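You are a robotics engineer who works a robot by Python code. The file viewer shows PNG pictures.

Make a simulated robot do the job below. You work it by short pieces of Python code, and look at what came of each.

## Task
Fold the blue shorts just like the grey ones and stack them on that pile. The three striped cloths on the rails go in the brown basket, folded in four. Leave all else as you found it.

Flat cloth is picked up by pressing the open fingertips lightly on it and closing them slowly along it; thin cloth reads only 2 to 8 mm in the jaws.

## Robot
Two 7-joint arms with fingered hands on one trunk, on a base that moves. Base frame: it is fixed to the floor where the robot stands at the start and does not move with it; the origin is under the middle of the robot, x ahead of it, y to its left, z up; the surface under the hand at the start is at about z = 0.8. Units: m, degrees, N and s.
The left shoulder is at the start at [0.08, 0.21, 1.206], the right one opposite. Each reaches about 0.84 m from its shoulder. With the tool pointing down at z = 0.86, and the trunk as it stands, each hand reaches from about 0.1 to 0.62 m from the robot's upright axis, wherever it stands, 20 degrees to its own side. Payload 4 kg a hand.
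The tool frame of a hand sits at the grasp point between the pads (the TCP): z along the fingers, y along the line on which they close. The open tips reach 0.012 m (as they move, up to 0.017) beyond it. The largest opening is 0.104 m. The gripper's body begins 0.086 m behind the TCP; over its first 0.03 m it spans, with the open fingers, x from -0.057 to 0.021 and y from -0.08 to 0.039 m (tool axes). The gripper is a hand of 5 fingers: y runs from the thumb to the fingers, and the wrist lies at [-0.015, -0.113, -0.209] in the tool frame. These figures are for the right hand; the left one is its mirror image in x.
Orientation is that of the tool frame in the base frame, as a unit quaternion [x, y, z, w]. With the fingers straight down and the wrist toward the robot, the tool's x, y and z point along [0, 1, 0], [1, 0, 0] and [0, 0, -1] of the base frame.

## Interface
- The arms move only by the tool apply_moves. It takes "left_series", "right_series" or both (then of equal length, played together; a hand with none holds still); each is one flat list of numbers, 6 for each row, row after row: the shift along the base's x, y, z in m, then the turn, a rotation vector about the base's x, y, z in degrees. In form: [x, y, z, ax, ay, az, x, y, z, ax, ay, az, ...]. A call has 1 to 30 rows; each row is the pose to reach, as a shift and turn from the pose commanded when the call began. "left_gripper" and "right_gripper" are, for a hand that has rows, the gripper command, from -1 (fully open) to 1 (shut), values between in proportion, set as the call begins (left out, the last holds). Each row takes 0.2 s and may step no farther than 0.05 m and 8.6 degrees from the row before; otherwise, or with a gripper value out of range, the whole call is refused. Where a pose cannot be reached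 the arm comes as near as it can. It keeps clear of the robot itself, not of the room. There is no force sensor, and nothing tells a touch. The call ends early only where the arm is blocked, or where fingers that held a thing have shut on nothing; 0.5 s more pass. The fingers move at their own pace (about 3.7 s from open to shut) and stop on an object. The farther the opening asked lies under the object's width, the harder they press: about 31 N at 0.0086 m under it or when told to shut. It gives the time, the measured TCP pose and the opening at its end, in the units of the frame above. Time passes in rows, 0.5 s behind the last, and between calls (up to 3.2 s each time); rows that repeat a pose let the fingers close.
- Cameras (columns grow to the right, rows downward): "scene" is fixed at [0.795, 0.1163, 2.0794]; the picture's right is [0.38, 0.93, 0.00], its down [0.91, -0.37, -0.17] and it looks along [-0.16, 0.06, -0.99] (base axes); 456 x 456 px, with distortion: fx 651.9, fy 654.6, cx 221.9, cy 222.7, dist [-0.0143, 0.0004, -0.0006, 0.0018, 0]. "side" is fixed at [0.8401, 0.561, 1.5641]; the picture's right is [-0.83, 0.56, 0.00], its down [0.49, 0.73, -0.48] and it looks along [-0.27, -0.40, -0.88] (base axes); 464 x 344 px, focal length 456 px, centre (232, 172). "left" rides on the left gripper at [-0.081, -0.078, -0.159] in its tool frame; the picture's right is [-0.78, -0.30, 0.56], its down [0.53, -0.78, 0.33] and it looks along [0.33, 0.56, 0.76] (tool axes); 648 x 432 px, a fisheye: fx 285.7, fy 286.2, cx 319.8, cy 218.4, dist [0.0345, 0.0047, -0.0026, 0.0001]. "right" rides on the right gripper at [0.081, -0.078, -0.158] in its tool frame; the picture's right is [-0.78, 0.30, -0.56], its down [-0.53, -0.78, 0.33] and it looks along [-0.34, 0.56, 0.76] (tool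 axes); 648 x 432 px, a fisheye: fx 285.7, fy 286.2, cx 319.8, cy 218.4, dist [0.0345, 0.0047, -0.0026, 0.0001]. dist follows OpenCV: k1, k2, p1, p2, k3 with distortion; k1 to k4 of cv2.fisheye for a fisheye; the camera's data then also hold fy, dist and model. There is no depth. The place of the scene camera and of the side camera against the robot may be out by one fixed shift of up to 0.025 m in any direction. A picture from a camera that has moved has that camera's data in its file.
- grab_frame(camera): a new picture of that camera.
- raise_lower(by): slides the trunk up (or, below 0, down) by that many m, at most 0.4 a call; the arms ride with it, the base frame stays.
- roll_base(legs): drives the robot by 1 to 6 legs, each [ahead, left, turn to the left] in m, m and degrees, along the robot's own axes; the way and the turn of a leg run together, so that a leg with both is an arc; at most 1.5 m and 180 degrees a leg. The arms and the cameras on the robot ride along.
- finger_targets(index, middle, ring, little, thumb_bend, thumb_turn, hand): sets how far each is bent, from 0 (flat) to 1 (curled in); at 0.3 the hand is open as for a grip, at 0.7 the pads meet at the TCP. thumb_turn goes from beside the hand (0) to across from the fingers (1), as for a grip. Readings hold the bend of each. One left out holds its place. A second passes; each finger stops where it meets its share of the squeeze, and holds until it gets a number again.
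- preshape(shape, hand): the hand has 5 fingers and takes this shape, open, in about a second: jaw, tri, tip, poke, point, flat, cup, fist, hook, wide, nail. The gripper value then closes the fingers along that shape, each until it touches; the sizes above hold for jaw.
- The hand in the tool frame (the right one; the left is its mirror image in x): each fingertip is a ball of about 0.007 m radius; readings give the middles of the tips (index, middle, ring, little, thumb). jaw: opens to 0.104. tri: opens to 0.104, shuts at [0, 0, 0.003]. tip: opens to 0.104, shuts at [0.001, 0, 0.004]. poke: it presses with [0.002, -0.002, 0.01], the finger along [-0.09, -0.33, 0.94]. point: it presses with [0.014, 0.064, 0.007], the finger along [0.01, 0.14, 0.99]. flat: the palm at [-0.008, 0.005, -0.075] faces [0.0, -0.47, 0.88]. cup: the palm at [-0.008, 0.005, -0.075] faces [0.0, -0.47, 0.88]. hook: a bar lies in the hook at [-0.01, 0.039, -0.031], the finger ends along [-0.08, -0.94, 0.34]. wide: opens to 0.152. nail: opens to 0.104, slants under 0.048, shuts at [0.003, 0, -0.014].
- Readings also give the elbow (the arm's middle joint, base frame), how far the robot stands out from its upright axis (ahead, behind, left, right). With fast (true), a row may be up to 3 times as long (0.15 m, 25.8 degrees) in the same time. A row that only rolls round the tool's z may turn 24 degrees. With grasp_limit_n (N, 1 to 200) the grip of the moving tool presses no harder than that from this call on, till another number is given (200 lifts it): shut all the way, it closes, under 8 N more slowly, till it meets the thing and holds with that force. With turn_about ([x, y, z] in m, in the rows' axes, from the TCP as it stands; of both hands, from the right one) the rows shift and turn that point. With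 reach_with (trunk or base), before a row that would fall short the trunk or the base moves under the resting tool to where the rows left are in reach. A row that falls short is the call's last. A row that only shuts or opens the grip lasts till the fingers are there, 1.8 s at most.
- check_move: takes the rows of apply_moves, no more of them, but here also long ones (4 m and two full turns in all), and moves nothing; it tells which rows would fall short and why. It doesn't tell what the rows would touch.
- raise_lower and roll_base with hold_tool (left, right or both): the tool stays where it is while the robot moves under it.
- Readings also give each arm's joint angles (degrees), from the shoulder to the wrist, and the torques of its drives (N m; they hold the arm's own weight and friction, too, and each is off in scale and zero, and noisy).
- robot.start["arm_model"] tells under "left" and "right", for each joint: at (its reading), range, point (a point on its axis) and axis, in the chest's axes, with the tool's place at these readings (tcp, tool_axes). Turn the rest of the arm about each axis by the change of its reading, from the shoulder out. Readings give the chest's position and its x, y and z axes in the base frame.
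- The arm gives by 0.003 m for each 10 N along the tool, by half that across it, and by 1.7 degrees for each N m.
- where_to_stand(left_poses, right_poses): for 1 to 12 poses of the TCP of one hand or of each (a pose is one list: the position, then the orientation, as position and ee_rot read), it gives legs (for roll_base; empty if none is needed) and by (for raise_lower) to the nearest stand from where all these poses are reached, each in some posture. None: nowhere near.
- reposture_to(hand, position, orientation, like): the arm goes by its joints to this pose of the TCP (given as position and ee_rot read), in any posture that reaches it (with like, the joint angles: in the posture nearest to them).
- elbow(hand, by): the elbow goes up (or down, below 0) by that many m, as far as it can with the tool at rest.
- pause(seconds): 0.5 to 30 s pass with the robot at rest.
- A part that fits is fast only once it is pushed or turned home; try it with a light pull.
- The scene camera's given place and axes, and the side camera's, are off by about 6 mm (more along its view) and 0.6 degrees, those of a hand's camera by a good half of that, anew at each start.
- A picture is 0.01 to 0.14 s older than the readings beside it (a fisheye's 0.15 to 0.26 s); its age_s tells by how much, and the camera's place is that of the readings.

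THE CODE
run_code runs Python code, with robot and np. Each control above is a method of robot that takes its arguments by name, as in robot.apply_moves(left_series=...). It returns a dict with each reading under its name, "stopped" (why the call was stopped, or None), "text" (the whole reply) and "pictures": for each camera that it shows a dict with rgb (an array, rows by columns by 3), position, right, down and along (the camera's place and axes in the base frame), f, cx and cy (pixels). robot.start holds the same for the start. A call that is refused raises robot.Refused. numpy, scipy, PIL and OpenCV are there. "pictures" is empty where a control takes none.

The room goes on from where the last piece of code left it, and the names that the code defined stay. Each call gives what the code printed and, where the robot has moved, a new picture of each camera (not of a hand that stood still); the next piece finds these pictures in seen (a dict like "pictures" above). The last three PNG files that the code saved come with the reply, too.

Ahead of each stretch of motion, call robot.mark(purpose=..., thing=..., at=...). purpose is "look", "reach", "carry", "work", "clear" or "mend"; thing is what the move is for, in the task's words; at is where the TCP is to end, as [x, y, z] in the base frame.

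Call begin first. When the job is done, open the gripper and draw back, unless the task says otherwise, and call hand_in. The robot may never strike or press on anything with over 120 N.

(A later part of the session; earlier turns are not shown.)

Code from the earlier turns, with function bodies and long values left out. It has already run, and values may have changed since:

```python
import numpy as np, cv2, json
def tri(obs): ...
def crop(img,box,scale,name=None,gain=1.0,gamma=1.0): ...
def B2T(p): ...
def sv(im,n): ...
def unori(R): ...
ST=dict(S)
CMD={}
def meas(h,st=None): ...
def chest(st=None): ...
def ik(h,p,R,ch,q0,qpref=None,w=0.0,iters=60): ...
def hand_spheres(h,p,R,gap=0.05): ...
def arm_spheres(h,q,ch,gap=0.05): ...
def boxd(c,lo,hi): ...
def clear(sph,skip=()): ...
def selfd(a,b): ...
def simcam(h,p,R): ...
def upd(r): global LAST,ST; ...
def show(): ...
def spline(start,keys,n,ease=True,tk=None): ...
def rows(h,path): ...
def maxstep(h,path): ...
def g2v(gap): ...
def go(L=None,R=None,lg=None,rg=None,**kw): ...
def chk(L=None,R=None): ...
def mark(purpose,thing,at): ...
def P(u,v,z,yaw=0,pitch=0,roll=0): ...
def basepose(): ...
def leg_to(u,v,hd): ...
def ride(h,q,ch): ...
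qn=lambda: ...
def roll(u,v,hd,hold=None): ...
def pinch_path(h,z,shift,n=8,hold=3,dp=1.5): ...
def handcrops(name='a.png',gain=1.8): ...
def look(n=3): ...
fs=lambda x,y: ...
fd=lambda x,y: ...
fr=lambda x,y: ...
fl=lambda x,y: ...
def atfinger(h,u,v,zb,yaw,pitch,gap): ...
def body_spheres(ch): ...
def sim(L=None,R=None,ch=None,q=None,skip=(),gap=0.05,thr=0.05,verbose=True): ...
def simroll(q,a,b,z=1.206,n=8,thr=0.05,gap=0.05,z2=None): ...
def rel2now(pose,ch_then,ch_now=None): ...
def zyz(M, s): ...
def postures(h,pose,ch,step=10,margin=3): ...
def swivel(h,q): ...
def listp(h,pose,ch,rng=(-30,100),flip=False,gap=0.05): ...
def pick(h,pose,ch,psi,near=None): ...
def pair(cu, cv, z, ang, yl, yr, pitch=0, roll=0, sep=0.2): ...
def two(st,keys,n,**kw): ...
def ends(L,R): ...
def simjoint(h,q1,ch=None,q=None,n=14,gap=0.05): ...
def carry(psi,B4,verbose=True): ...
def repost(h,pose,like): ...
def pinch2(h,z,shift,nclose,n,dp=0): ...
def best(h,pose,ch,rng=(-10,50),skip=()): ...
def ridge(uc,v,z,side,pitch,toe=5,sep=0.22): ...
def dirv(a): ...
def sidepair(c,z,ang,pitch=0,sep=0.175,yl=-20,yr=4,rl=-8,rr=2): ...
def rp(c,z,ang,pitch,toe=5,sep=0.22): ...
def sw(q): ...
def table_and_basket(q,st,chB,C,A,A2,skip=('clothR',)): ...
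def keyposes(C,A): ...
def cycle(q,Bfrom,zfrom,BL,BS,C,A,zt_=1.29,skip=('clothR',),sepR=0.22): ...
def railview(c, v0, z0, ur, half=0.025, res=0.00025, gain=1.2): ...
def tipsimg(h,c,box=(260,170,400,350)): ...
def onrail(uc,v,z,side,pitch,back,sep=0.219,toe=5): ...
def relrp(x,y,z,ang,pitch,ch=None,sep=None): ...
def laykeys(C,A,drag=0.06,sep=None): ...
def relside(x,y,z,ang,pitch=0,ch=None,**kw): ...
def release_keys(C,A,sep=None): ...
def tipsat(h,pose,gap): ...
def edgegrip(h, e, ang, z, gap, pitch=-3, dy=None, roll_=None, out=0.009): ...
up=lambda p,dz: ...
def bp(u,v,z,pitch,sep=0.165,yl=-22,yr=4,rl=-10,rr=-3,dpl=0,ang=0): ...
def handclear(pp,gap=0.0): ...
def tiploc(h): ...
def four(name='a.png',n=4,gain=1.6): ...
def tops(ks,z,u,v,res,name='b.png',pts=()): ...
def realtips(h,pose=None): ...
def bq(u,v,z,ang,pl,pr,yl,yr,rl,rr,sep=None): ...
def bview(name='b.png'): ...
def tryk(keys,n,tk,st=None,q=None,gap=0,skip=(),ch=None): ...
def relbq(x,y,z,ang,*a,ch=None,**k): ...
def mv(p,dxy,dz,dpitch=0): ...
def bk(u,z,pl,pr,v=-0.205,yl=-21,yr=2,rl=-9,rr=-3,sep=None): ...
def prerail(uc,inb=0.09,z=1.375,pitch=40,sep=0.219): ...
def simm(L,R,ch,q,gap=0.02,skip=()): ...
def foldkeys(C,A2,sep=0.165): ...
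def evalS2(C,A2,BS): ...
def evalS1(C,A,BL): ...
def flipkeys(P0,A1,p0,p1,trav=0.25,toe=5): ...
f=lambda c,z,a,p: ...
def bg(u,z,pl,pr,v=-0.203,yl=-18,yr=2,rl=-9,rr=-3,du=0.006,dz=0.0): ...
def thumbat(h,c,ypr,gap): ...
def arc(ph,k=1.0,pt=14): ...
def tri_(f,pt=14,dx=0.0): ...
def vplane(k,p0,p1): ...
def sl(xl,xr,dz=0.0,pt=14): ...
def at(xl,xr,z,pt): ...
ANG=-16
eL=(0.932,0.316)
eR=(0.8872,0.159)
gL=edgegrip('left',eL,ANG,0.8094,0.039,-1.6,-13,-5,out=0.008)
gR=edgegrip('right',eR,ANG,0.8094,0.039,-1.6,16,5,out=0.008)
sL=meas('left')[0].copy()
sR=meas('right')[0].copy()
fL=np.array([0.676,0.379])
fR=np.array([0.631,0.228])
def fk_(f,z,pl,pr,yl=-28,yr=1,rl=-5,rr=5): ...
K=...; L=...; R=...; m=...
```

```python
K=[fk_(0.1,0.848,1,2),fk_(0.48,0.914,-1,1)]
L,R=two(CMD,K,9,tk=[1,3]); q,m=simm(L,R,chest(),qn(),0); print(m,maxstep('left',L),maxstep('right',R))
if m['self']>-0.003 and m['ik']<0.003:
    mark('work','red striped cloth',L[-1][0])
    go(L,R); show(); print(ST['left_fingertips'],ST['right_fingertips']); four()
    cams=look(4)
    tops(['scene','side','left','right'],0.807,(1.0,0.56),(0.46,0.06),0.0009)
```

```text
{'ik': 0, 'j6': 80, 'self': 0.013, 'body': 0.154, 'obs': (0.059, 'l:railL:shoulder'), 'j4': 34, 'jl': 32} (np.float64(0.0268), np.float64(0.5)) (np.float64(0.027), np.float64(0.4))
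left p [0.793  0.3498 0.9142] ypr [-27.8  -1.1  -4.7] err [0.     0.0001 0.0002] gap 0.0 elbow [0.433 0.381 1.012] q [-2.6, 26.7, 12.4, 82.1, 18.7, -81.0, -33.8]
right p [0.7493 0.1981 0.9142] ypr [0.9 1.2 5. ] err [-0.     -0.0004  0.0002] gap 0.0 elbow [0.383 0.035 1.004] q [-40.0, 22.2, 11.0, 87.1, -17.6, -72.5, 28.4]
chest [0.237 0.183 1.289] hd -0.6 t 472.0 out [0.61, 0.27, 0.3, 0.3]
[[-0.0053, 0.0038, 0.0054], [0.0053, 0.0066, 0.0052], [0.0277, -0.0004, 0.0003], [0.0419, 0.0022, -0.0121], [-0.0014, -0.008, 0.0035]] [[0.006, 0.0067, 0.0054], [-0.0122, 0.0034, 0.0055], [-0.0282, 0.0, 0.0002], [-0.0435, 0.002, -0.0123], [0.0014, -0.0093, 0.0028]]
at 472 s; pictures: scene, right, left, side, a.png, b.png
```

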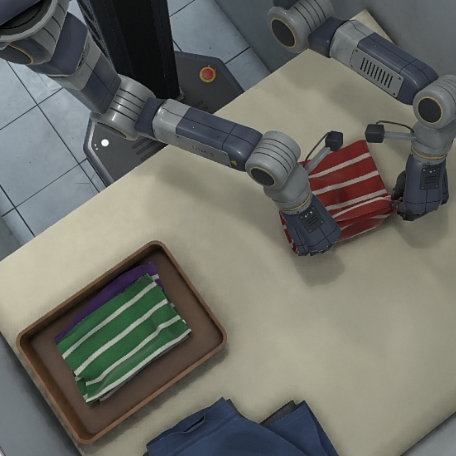

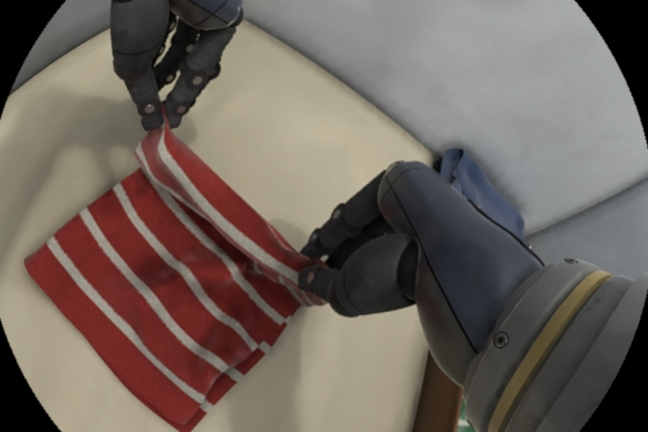

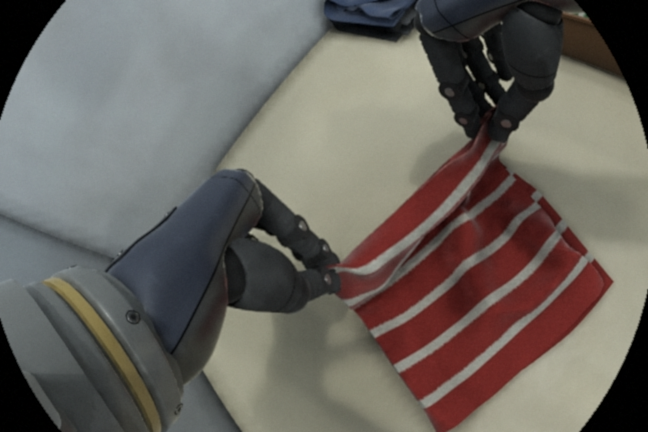

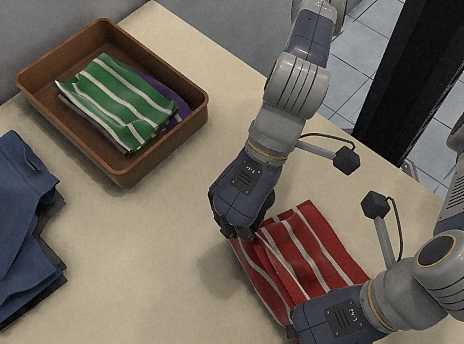

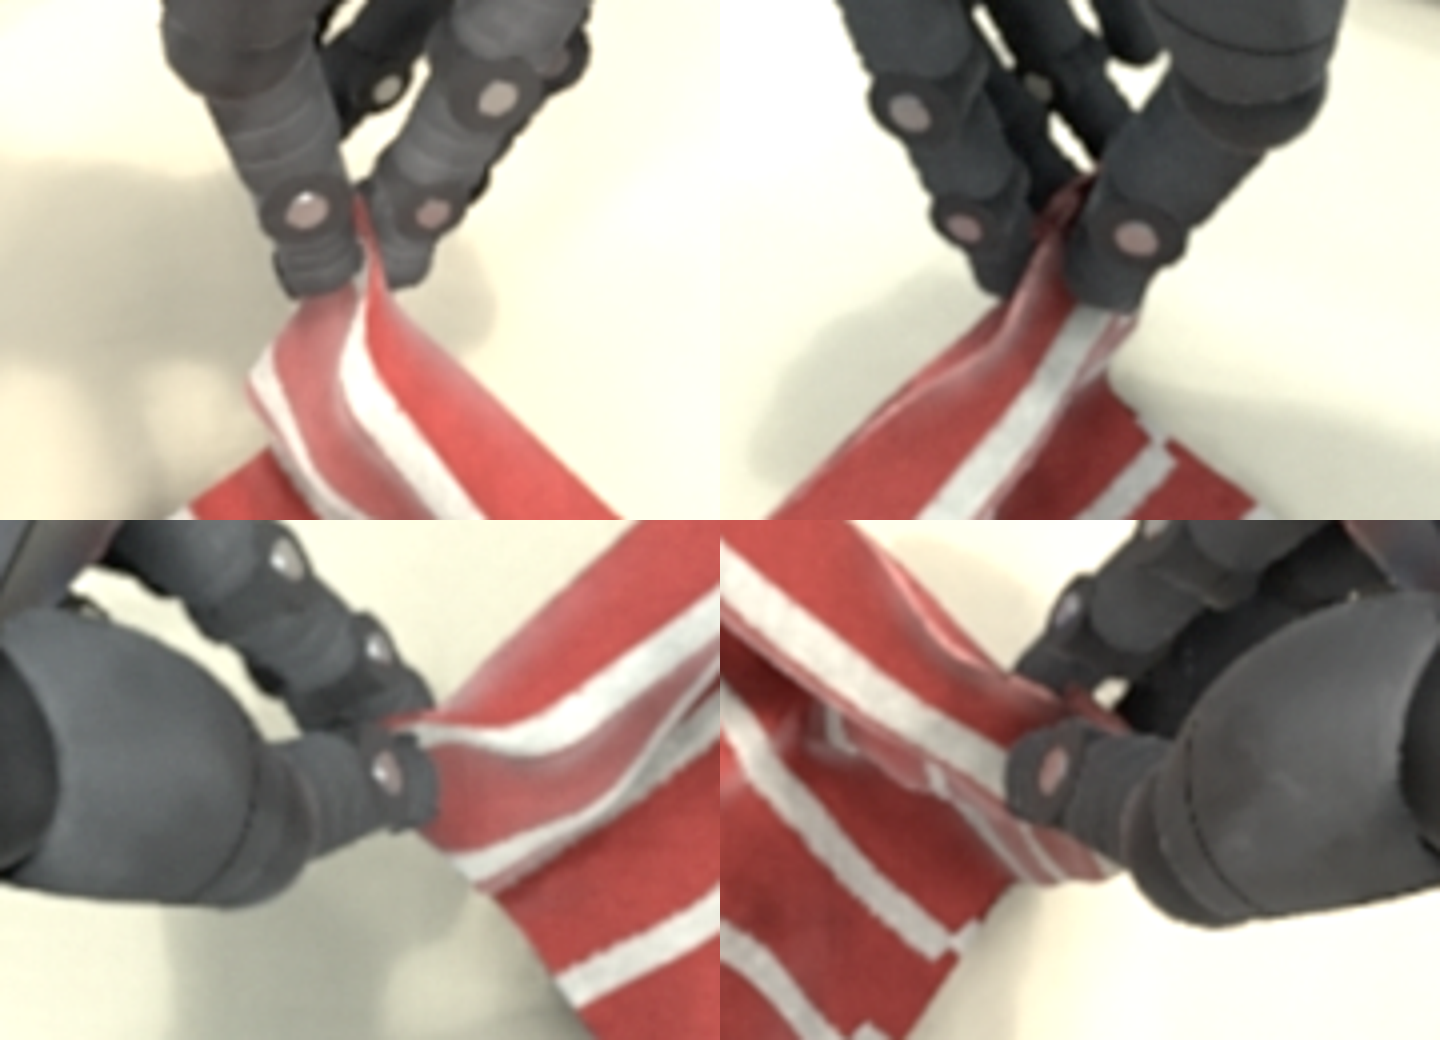

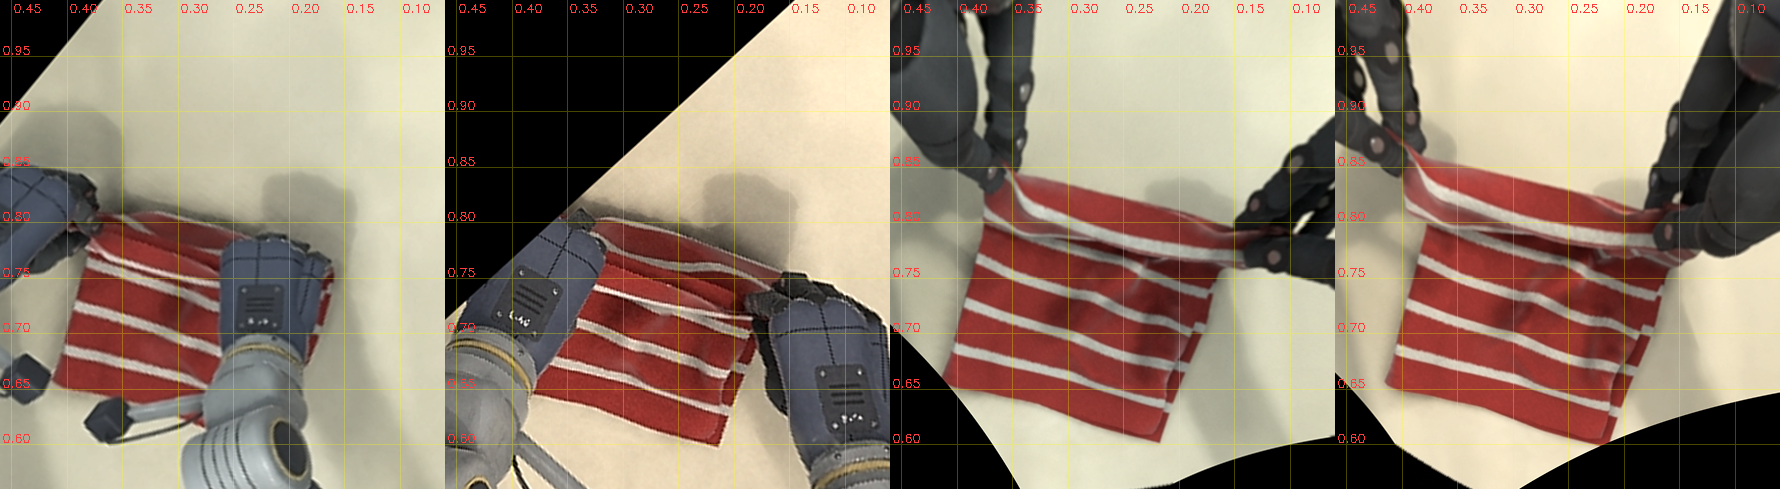

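```python
K=[fk_(1.0,0.831,-3,0)]
L,R=two(CMD,K,10); q,m=simm(L,R,chest(),qn(),0); print(m,maxstep('left',L),maxstep('right',R))
if m['self']>-0.003 and m['ik']<0.003:
    mark('work','red striped cloth',L[-1][0])
    go(L,R); show(); four()
    cams=look(4)
    tops(['scene','side','left','right'],0.812,(0.86,0.54),(0.46,0.12),0.00075)
```

```text
{'ik': 0, 'j6': 80, 'self': 0.012, 'body': 0.119, 'obs': (0.058, 'l:railL:shoulder'), 'j4': 81, 'jl': 34} (np.float64(0.0229), np.float64(0.3)) (np.float64(0.023), np.float64(0.2))
left p [0.676  0.3789 0.8311] ypr [-27.7  -2.7  -4.9] err [-0.     -0.0001  0.0001] gap 0.0 elbow [0.311 0.386 0.989] q [-0.5, 2.7, 14.7, 94.3, 25.5, -73.8, -41.9]
right p [0.6309 0.2269 0.8319] ypr [1.3 0.4 5.2] err [-0.0001 -0.0011  0.0009] gap 0.0 elbow [ 0.313 -0.026  0.989] q [-51.2, 4.3, 3.8, 91.5, -24.9, -66.7, 51.1]
chest [0.236 0.183 1.289] hd -0.6 t 474.4 out [0.5, 0.27, 0.33, 0.3]
at 474 s; pictures: scene, right, left, side, a.png, b.png
```

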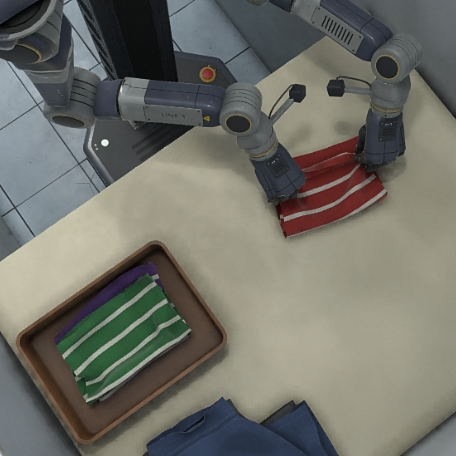

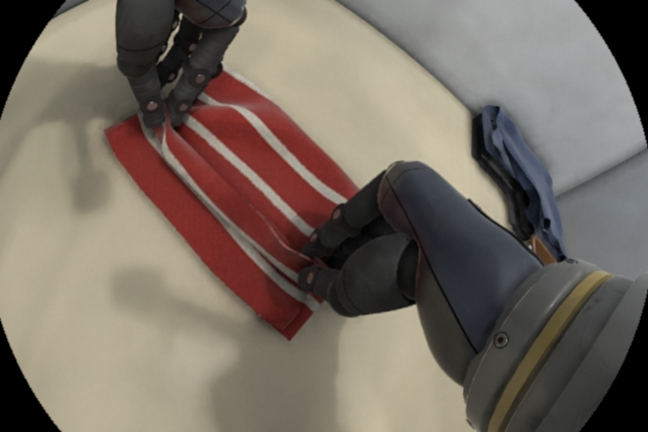

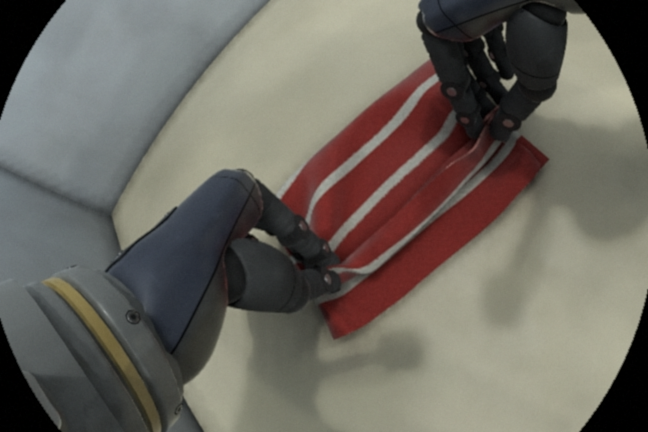

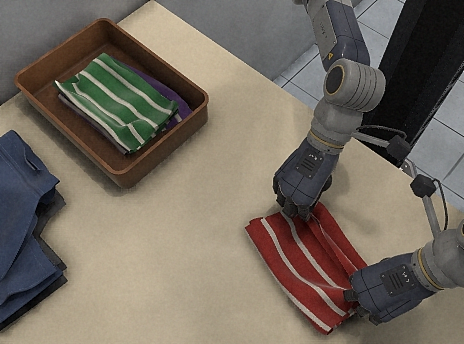

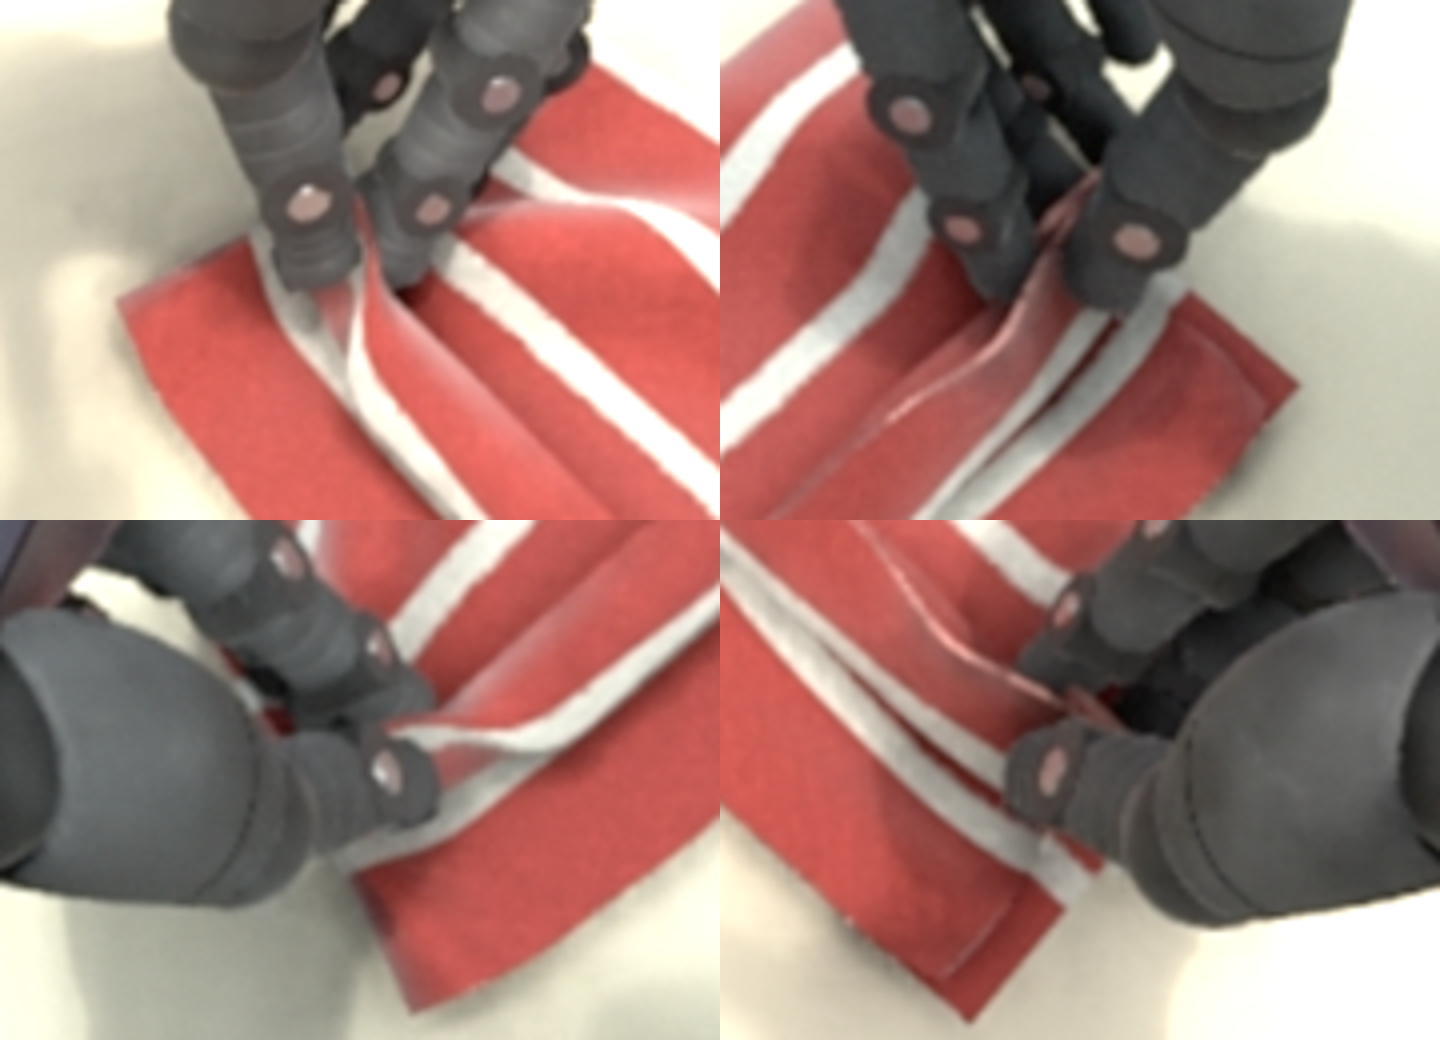

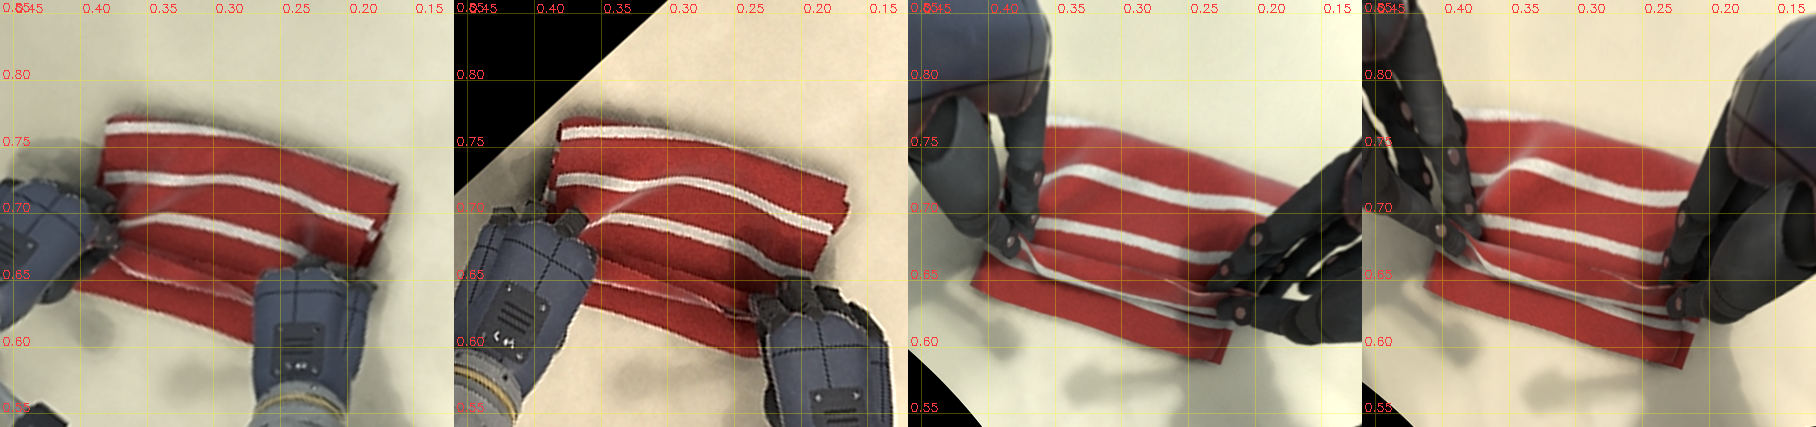

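```python
nb=-dirv(-14)
def sw2(s,z,pl=-4,pr=-1):
    a=fL+nb*s; b=fR+nb*s
    return P(a[0],a[1],z,-28,pl,-5),P(b[0],b[1],z,1,pr,5)
K=[sw2(0.004,0.830),sw2(0.028,0.829,-6,-2),sw2(0.052,0.831,-7,-3),sw2(0.056,0.885,-6,-2)]
L,R=two(CMD,K,12,tk=[1.3,2.4,3.4,4.8]); q,m=simm(L,R,chest(),qn(),0.03); print(m,maxstep('left',L),maxstep('right',R))
if m['self']>-0.003 and m['ik']<0.003:
    mark('clear','red striped cloth',L[-1][0])
    go(L,R,0.03,0.03); show()
    cams=look(4)
    tops(['scene','side','left','right'],0.812,(0.86,0.54),(0.46,0.12),0.00075)
```

```text
{'ik': 0, 'j6': 88, 'self': 0.008, 'body': 0.094, 'obs': (0.058, 'l:railL:shoulder'), 'j4': 90, 'jl': 26} (np.float64(0.0178), np.float64(1.1)) (np.float64(0.0178), np.float64(0.6))
left p [0.6222 0.3919 0.8846] ypr [-27.8  -6.2  -5.1] err [ 0.0006 -0.0007 -0.0004] gap 0.0295 elbow [0.289 0.385 0.99 ] q [1.1, -1.6, 16.0, 109.9, 24.6, -88.0, -38.6]
right p [0.5767 0.2404 0.8848] ypr [ 0.8 -1.9  4.9] err [ 0.     -0.0012 -0.0002] gap 0.0293 elbow [ 0.313 -0.029  0.989] q [-55.5, 4.1, -1.3, 103.1, -25.9, -82.7, 54.7]
chest [0.236 0.183 1.289] hd -0.6 t 477.8 out [0.46, 0.27, 0.34, 0.3]
at 478 s; pictures: scene, right, left, side, b.png
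```

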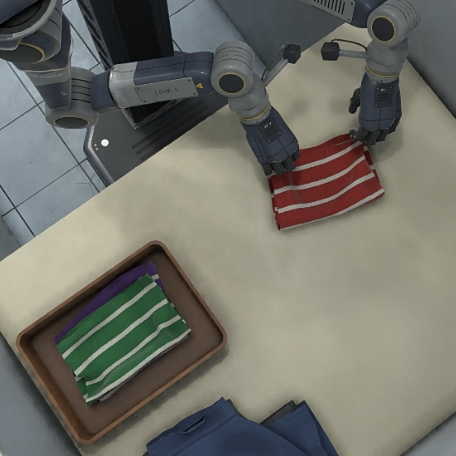

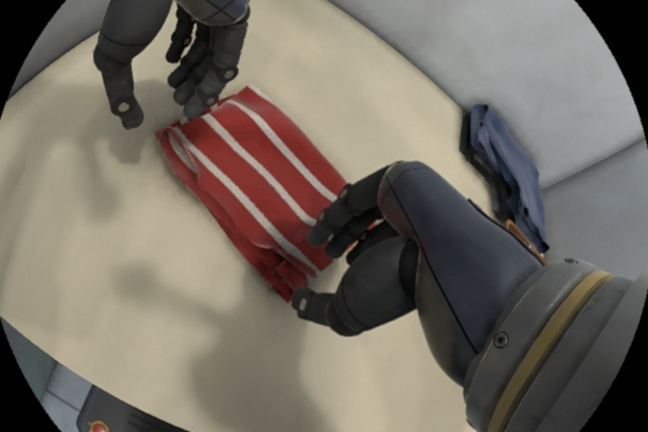

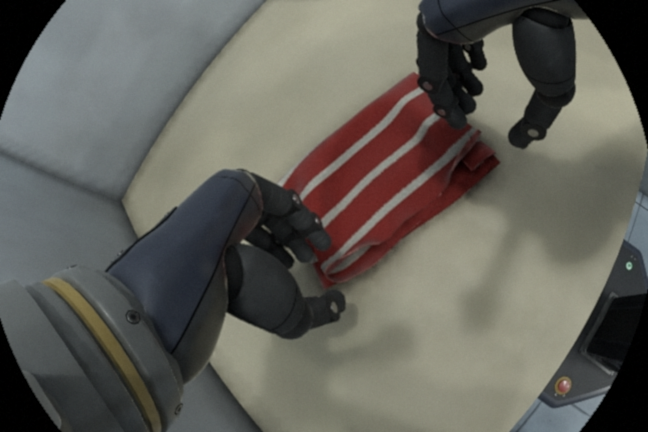

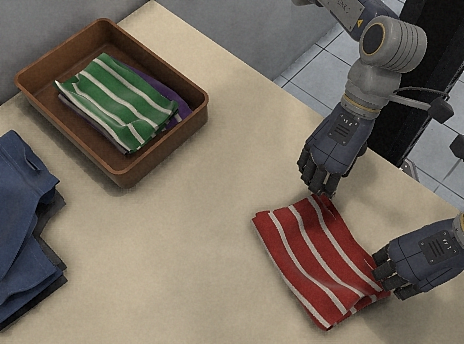

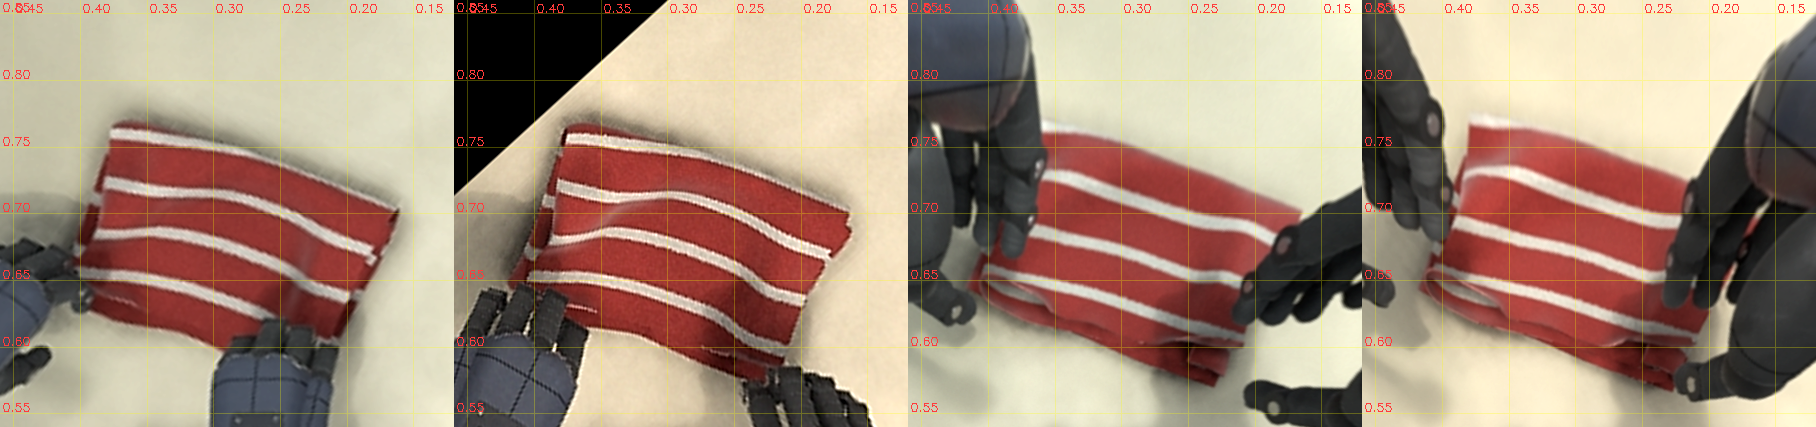

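```python
cams=look(8)
a=np.array(crop(cams['left']['rgb'],(270,60,520,300),3.4,None,1.9,0.8)); b=np.array(crop(cams['right']['rgb'],(130,75,380,315),3.4,None,1.7,0.8))
sv(np.hstack([a,b]),'a.png')
a=np.array(crop(cams['side']['rgb'],(240,180,410,344),5,None,1.6,0.8)); b=np.array(crop(cams['scene']['rgb'],(250,100,414,264),5,None,1.5,0.8))
sv(np.hstack([a,b]),'b.png')
for obs in [[(cams['side'],(251,217)),(cams['scene'],(279,230)),(cams['left'],(414,73))],[(cams['side'],(326,332)),(cams['scene'],(385,193)),(cams['right'],(249,85))]]:
    p,e=tri(obs); print(B2T(p).round(3),e)
```

```text
[0.701 0.162 0.81 ] [0.0034, 0.0024, 0.0022]
[0.767 0.377 0.814] [0.0014, 0.0018, 0.0005]
at 478 s; pictures: a.png, b.png
```

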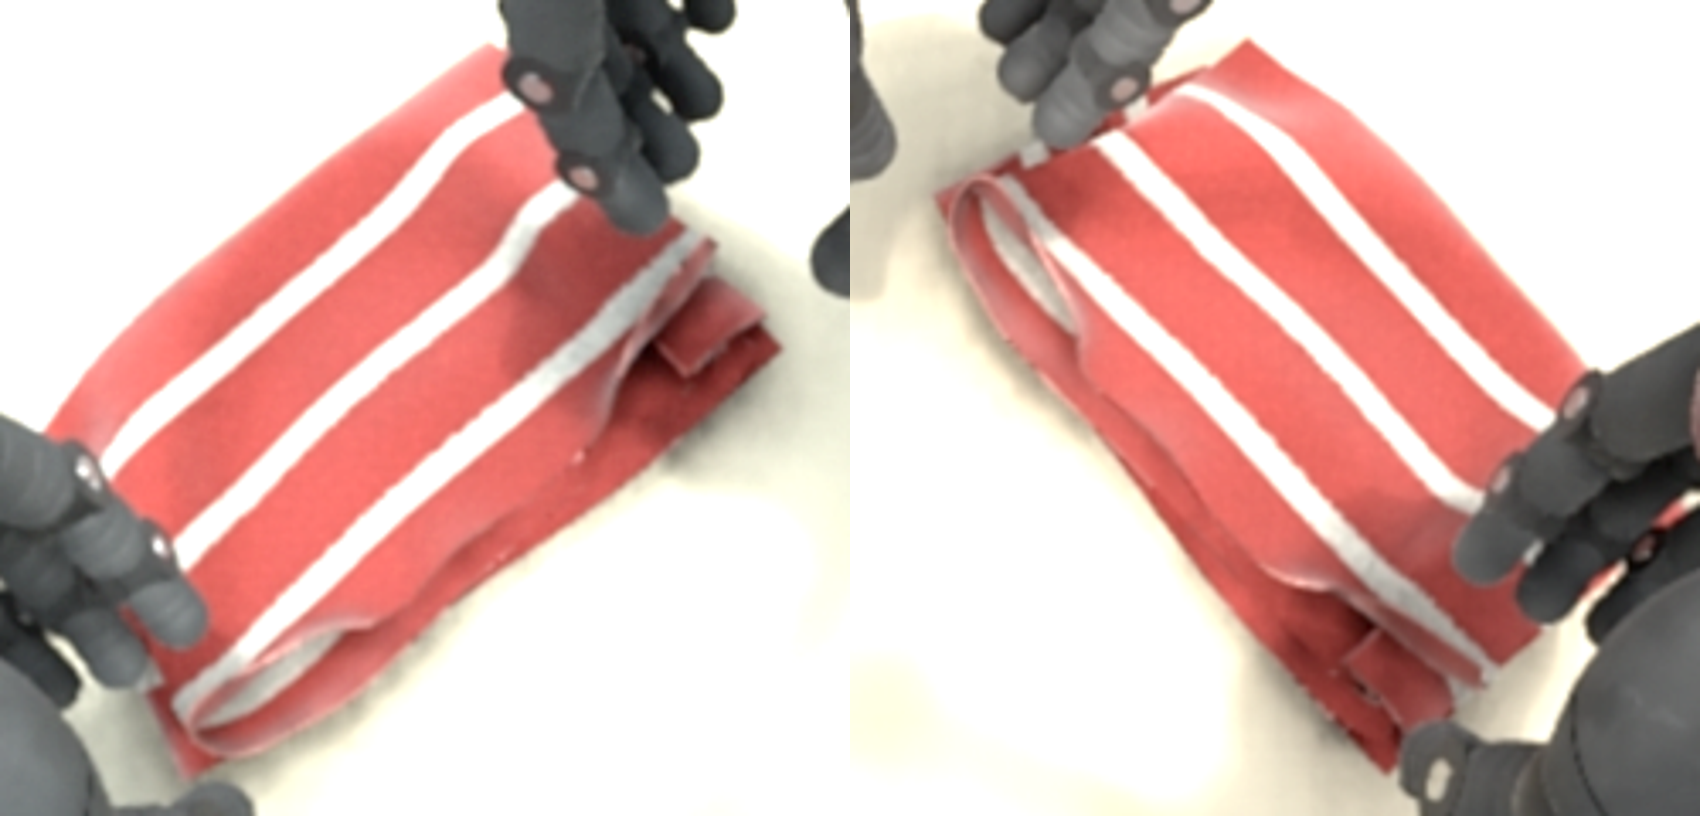

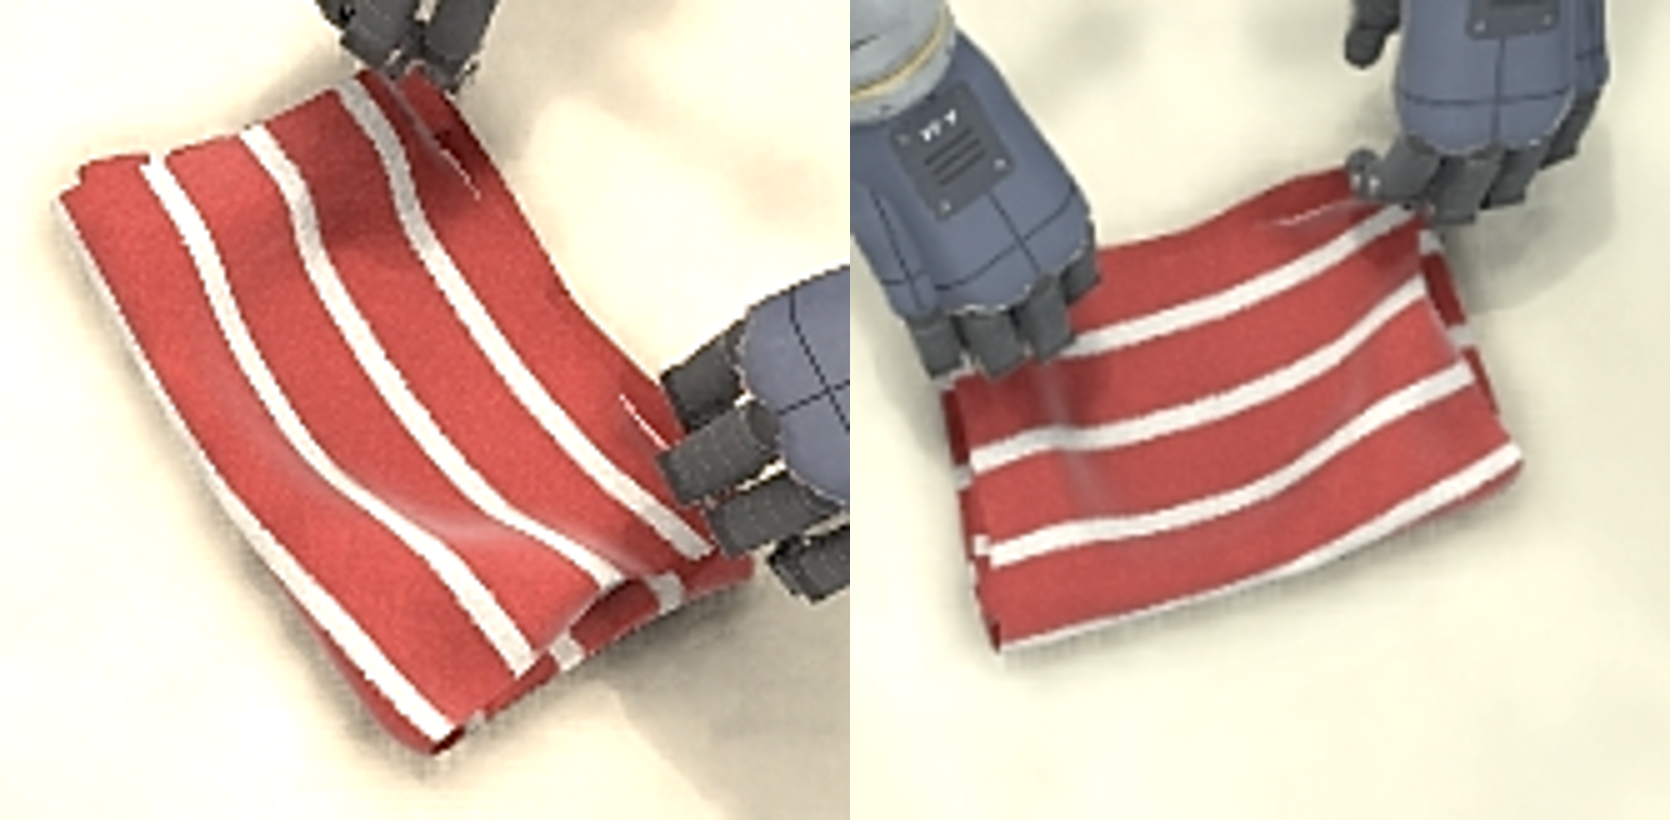

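```python
ANG=-17; G=0.034
PL=edgegrip('left',[0.761,0.349],ANG,0.8106,G,-4.2,-10,-3,out=0.009); PR=edgegrip('right',[0.7135,0.190],ANG,0.8106,G,-4.2,14,4,out=0.009)
print(np.linalg.norm(PL[0]-PR[0]),handclear((PL,PR),G),tipsat('left',PL,G)[:,2].round(4))
K=[((PL[0]+[-0.035,0.01,0.068],PL[1]),(PR[0]+[-0.035,0.01,0.068],PR[1])),(up(PL,0.03),up(PR,0.03))]
L,R=two(CMD,K,8,tk=[1.7,2.7]); q,m=simm(L,R,chest(),qn(),G); print(m,maxstep('left',L),maxstep('right',R))
if m['self']>-0.003 and m['ik']<0.003:
    mark('reach','red striped cloth',PL[0])
    go(L,R,G,G); show()
    cams=look(4)
    pts=list(tipsat('left',PL,G)[[0,1,2,4]])+list(tipsat('right',PR,G)[[0,1,2,4]])
    tops(['scene','side','left','right'],0.812,(0.82,0.6),(0.42,0.13),0.00064,pts=pts); four()
```

```text
0.15585613819353653 ((-0.011, 'cam', 'cam'), {}) [0.8052 0.8043 0.8074 0.8204 0.8094]
{'ik': 0, 'j6': 87, 'self': -0.011, 'body': 0.107, 'obs': (0.058, 'l:railL:shoulder'), 'j4': 82, 'jl': 27} (np.float64(0.0277), np.float64(0.9)) (np.float64(0.0279), np.float64(1.4))
at 478 s; pictures: none, as the robot has not moved
```

```python
PL=edgegrip('left',[0.7615,0.351],ANG,0.8106,G,-4.2,-11,-4.5,out=0.009); PR=edgegrip('right',[0.713,0.188],ANG,0.8106,G,-4.2,14,4.5,out=0.009)
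print(np.linalg.norm(PL[0]-PR[0]),handclear((PL,PR),G),tipsat('left',PL,G)[:,2].round(4))
K=[((PL[0]+[-0.035,0.01,0.068],PL[1]),(PR[0]+[-0.035,0.01,0.068],PR[1])),(up(PL,0.03),up(PR,0.03))]
L,R=two(CMD,K,8,tk=[1.7,2.7]); q,m=simm(L,R,chest(),qn(),G); print(m,maxstep('left',L),maxstep('right',R))
if m['self']>-0.003 and m['ik']<0.003:
    mark('reach','red striped cloth',PL[0])
    go(L,R,G,G); show()
    cams=look(4)
    pts=list(tipsat('left',PL,G)[[0,1,2,4]])+list(tipsat('right',PR,G)[[0,1,2,4]])
    tops(['scene','side','left','right'],0.812,(0.82,0.6),(0.42,0.13),0.00064,pts=pts); four()
```

```text
0.15964404188037437 ((-0.0, 'cam', 'cam'), {}) [0.8053 0.804  0.8067 0.8193 0.8094]
{'ik': 0, 'j6': 87, 'self': -0.0, 'body': 0.108, 'obs': (0.058, 'l:railL:shoulder'), 'j4': 80, 'jl': 27} (np.float64(0.0277), np.float64(0.6)) (np.float64(0.028), np.float64(1.4))
left p [0.7479 0.3495 0.8402] ypr [-28.3  -4.5  -4.3] err [ 0.0002 -0.0009 -0.0004] gap 0.033 elbow [0.383 0.383 0.996] q [-3.2, 16.6, 11.3, 81.6, 19.0, -73.5, -35.9]
right p [0.7027 0.1966 0.8409] ypr [-2.9 -4.3  4.6] err [-0.0001 -0.0007  0.0003] gap 0.0325 elbow [0.352 0.015 0.994] q [-43.9, 14.9, 11.2, 83.6, -18.9, -69.2, 38.5]
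chest [0.237 0.183 1.289] hd -0.6 t 479.8 out [0.58, 0.27, 0.3, 0.3]
at 480 s; pictures: scene, right, left, side, b.png, a.png
```

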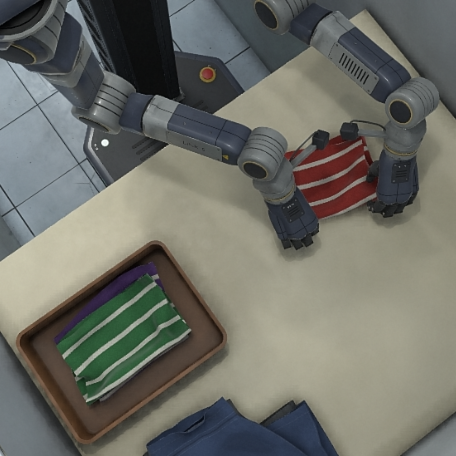

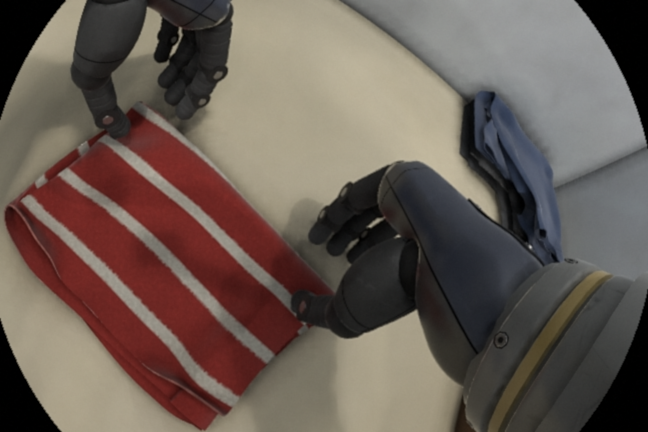

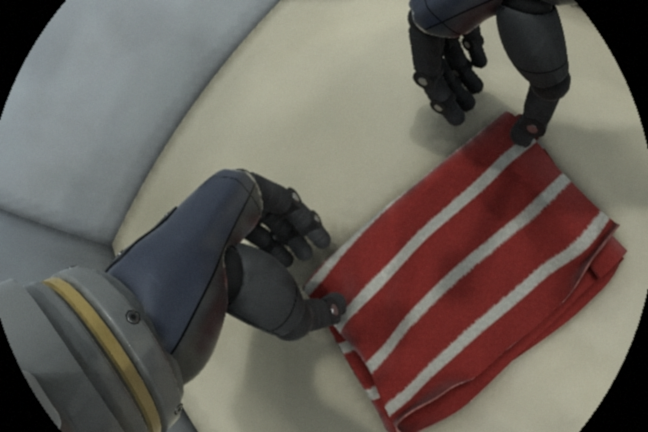

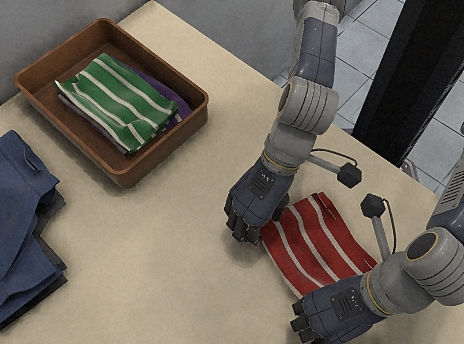

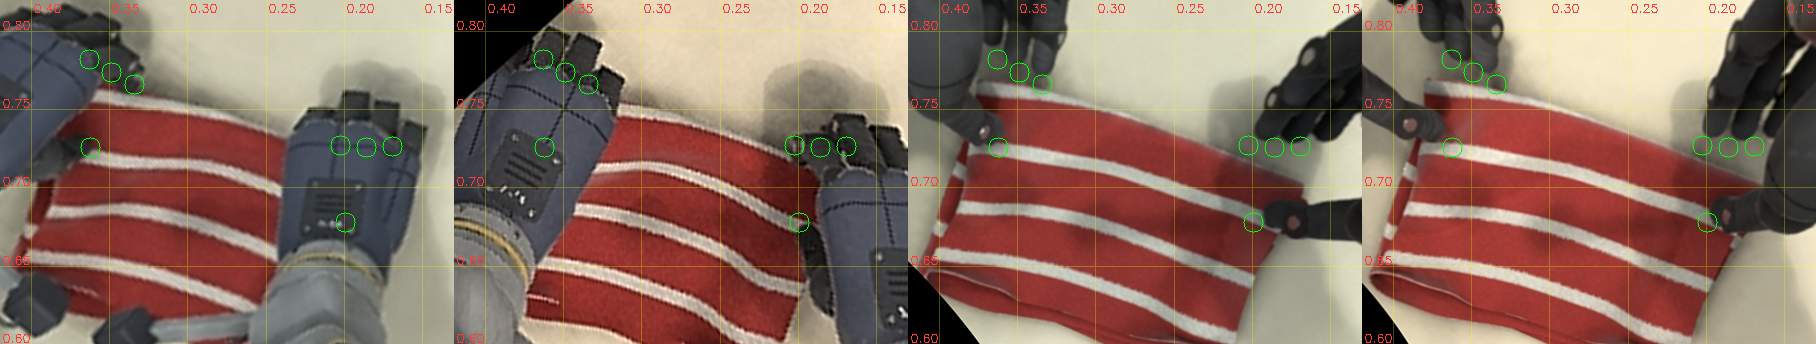

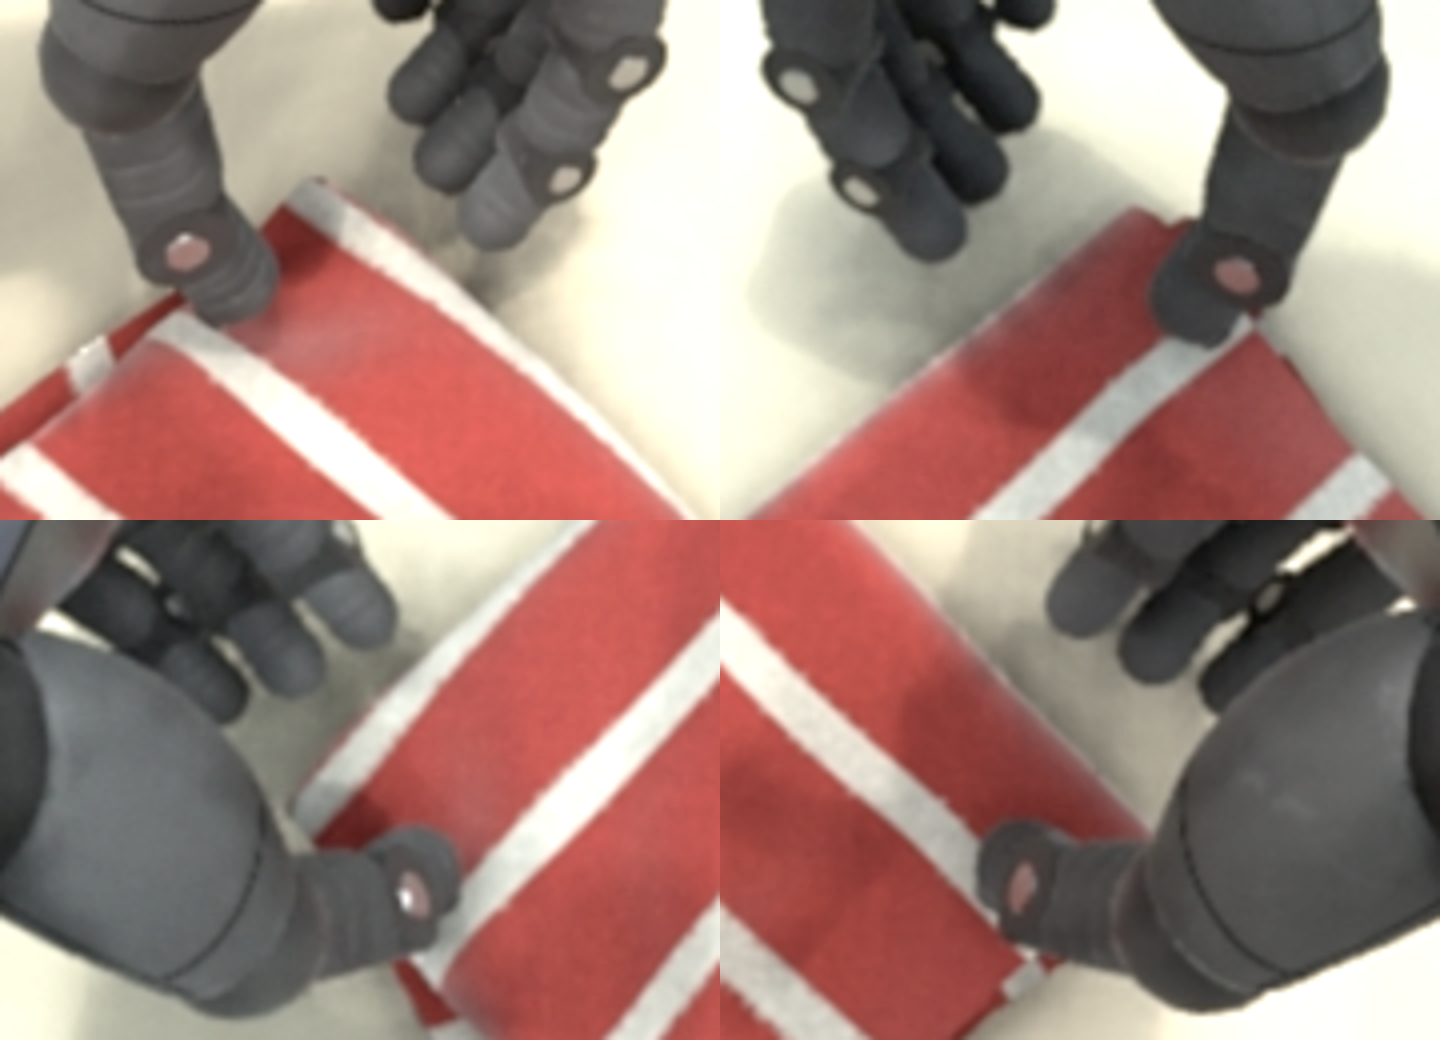

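```python
n2=np.r_[dirv(ANG),0]
PL2=(PL[0]+0.006*n2,PL[1]); PR2=(PR[0]+0.001*n2,PR[1])
L,R=two(CMD,[(up(PL2,0.016),up(PR2,0.016)),(PL2,PR2)],4,tk=[1,2])
mark('reach','red striped cloth',PL2[0])
go(L,R); print(realtips('left').round(4),realtips('right').round(4))
four('b.png')
L=pinch2('left',0.812,0.015,6,8,dp=5); R=pinch2('right',0.812,0.015,6,8,dp=5)
go(L,R,0,0); show(); print(ST['left_fingertips'],ST['right_fingertips']); four()
```

```text
[[0.7727 0.3305 0.8079]
 [0.7795 0.3462 0.8076]
 [0.7892 0.3592 0.8102]
 [0.7987 0.3731 0.8208]
 [0.7326 0.359  0.8126]] [[0.7279 0.2014 0.8081]
 [0.7262 0.1836 0.8086]
 [0.7269 0.1664 0.8087]
 [0.7273 0.1502 0.8202]
 [0.6784 0.1977 0.8128]]
left p [0.7413 0.3537 0.815 ] ypr [-28.2   0.8  -4.7] err [ 0.0011 -0.002   0.003 ] gap 0.0 elbow [0.357 0.385 0.991] q [-1.9, 11.6, 12.5, 80.6, 25.7, -65.3, -42.3]
right p [0.6899 0.1977 0.8157] ypr [-3.   1.   4.5] err [0.0011 0.     0.0037] gap 0.0 elbow [ 0.33  -0.006  0.99 ] q [-46.3, 9.2, 9.1, 83.1, -24.7, -61.0, 46.9]
chest [0.236 0.182 1.289] hd -0.6 t 483.2 out [0.56, 0.27, 0.31, 0.3]
[[-0.0028, 0.0055, 0.0054], [0.011, 0.0039, 0.0049], [0.0266, 0.0003, 0.0013], [0.042, 0.0012, -0.0124], [-0.0012, -0.0105, 0.0035]] [[0.0063, 0.0058, 0.0051], [-0.0132, 0.0038, 0.0035], [-0.0278, 0.0002, 0.0013], [-0.0426, 0.0011, -0.0119], [0.0024, -0.0096, 0.0019]]
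at 484 s; pictures: scene, right, left, side, b.png, a.png
```

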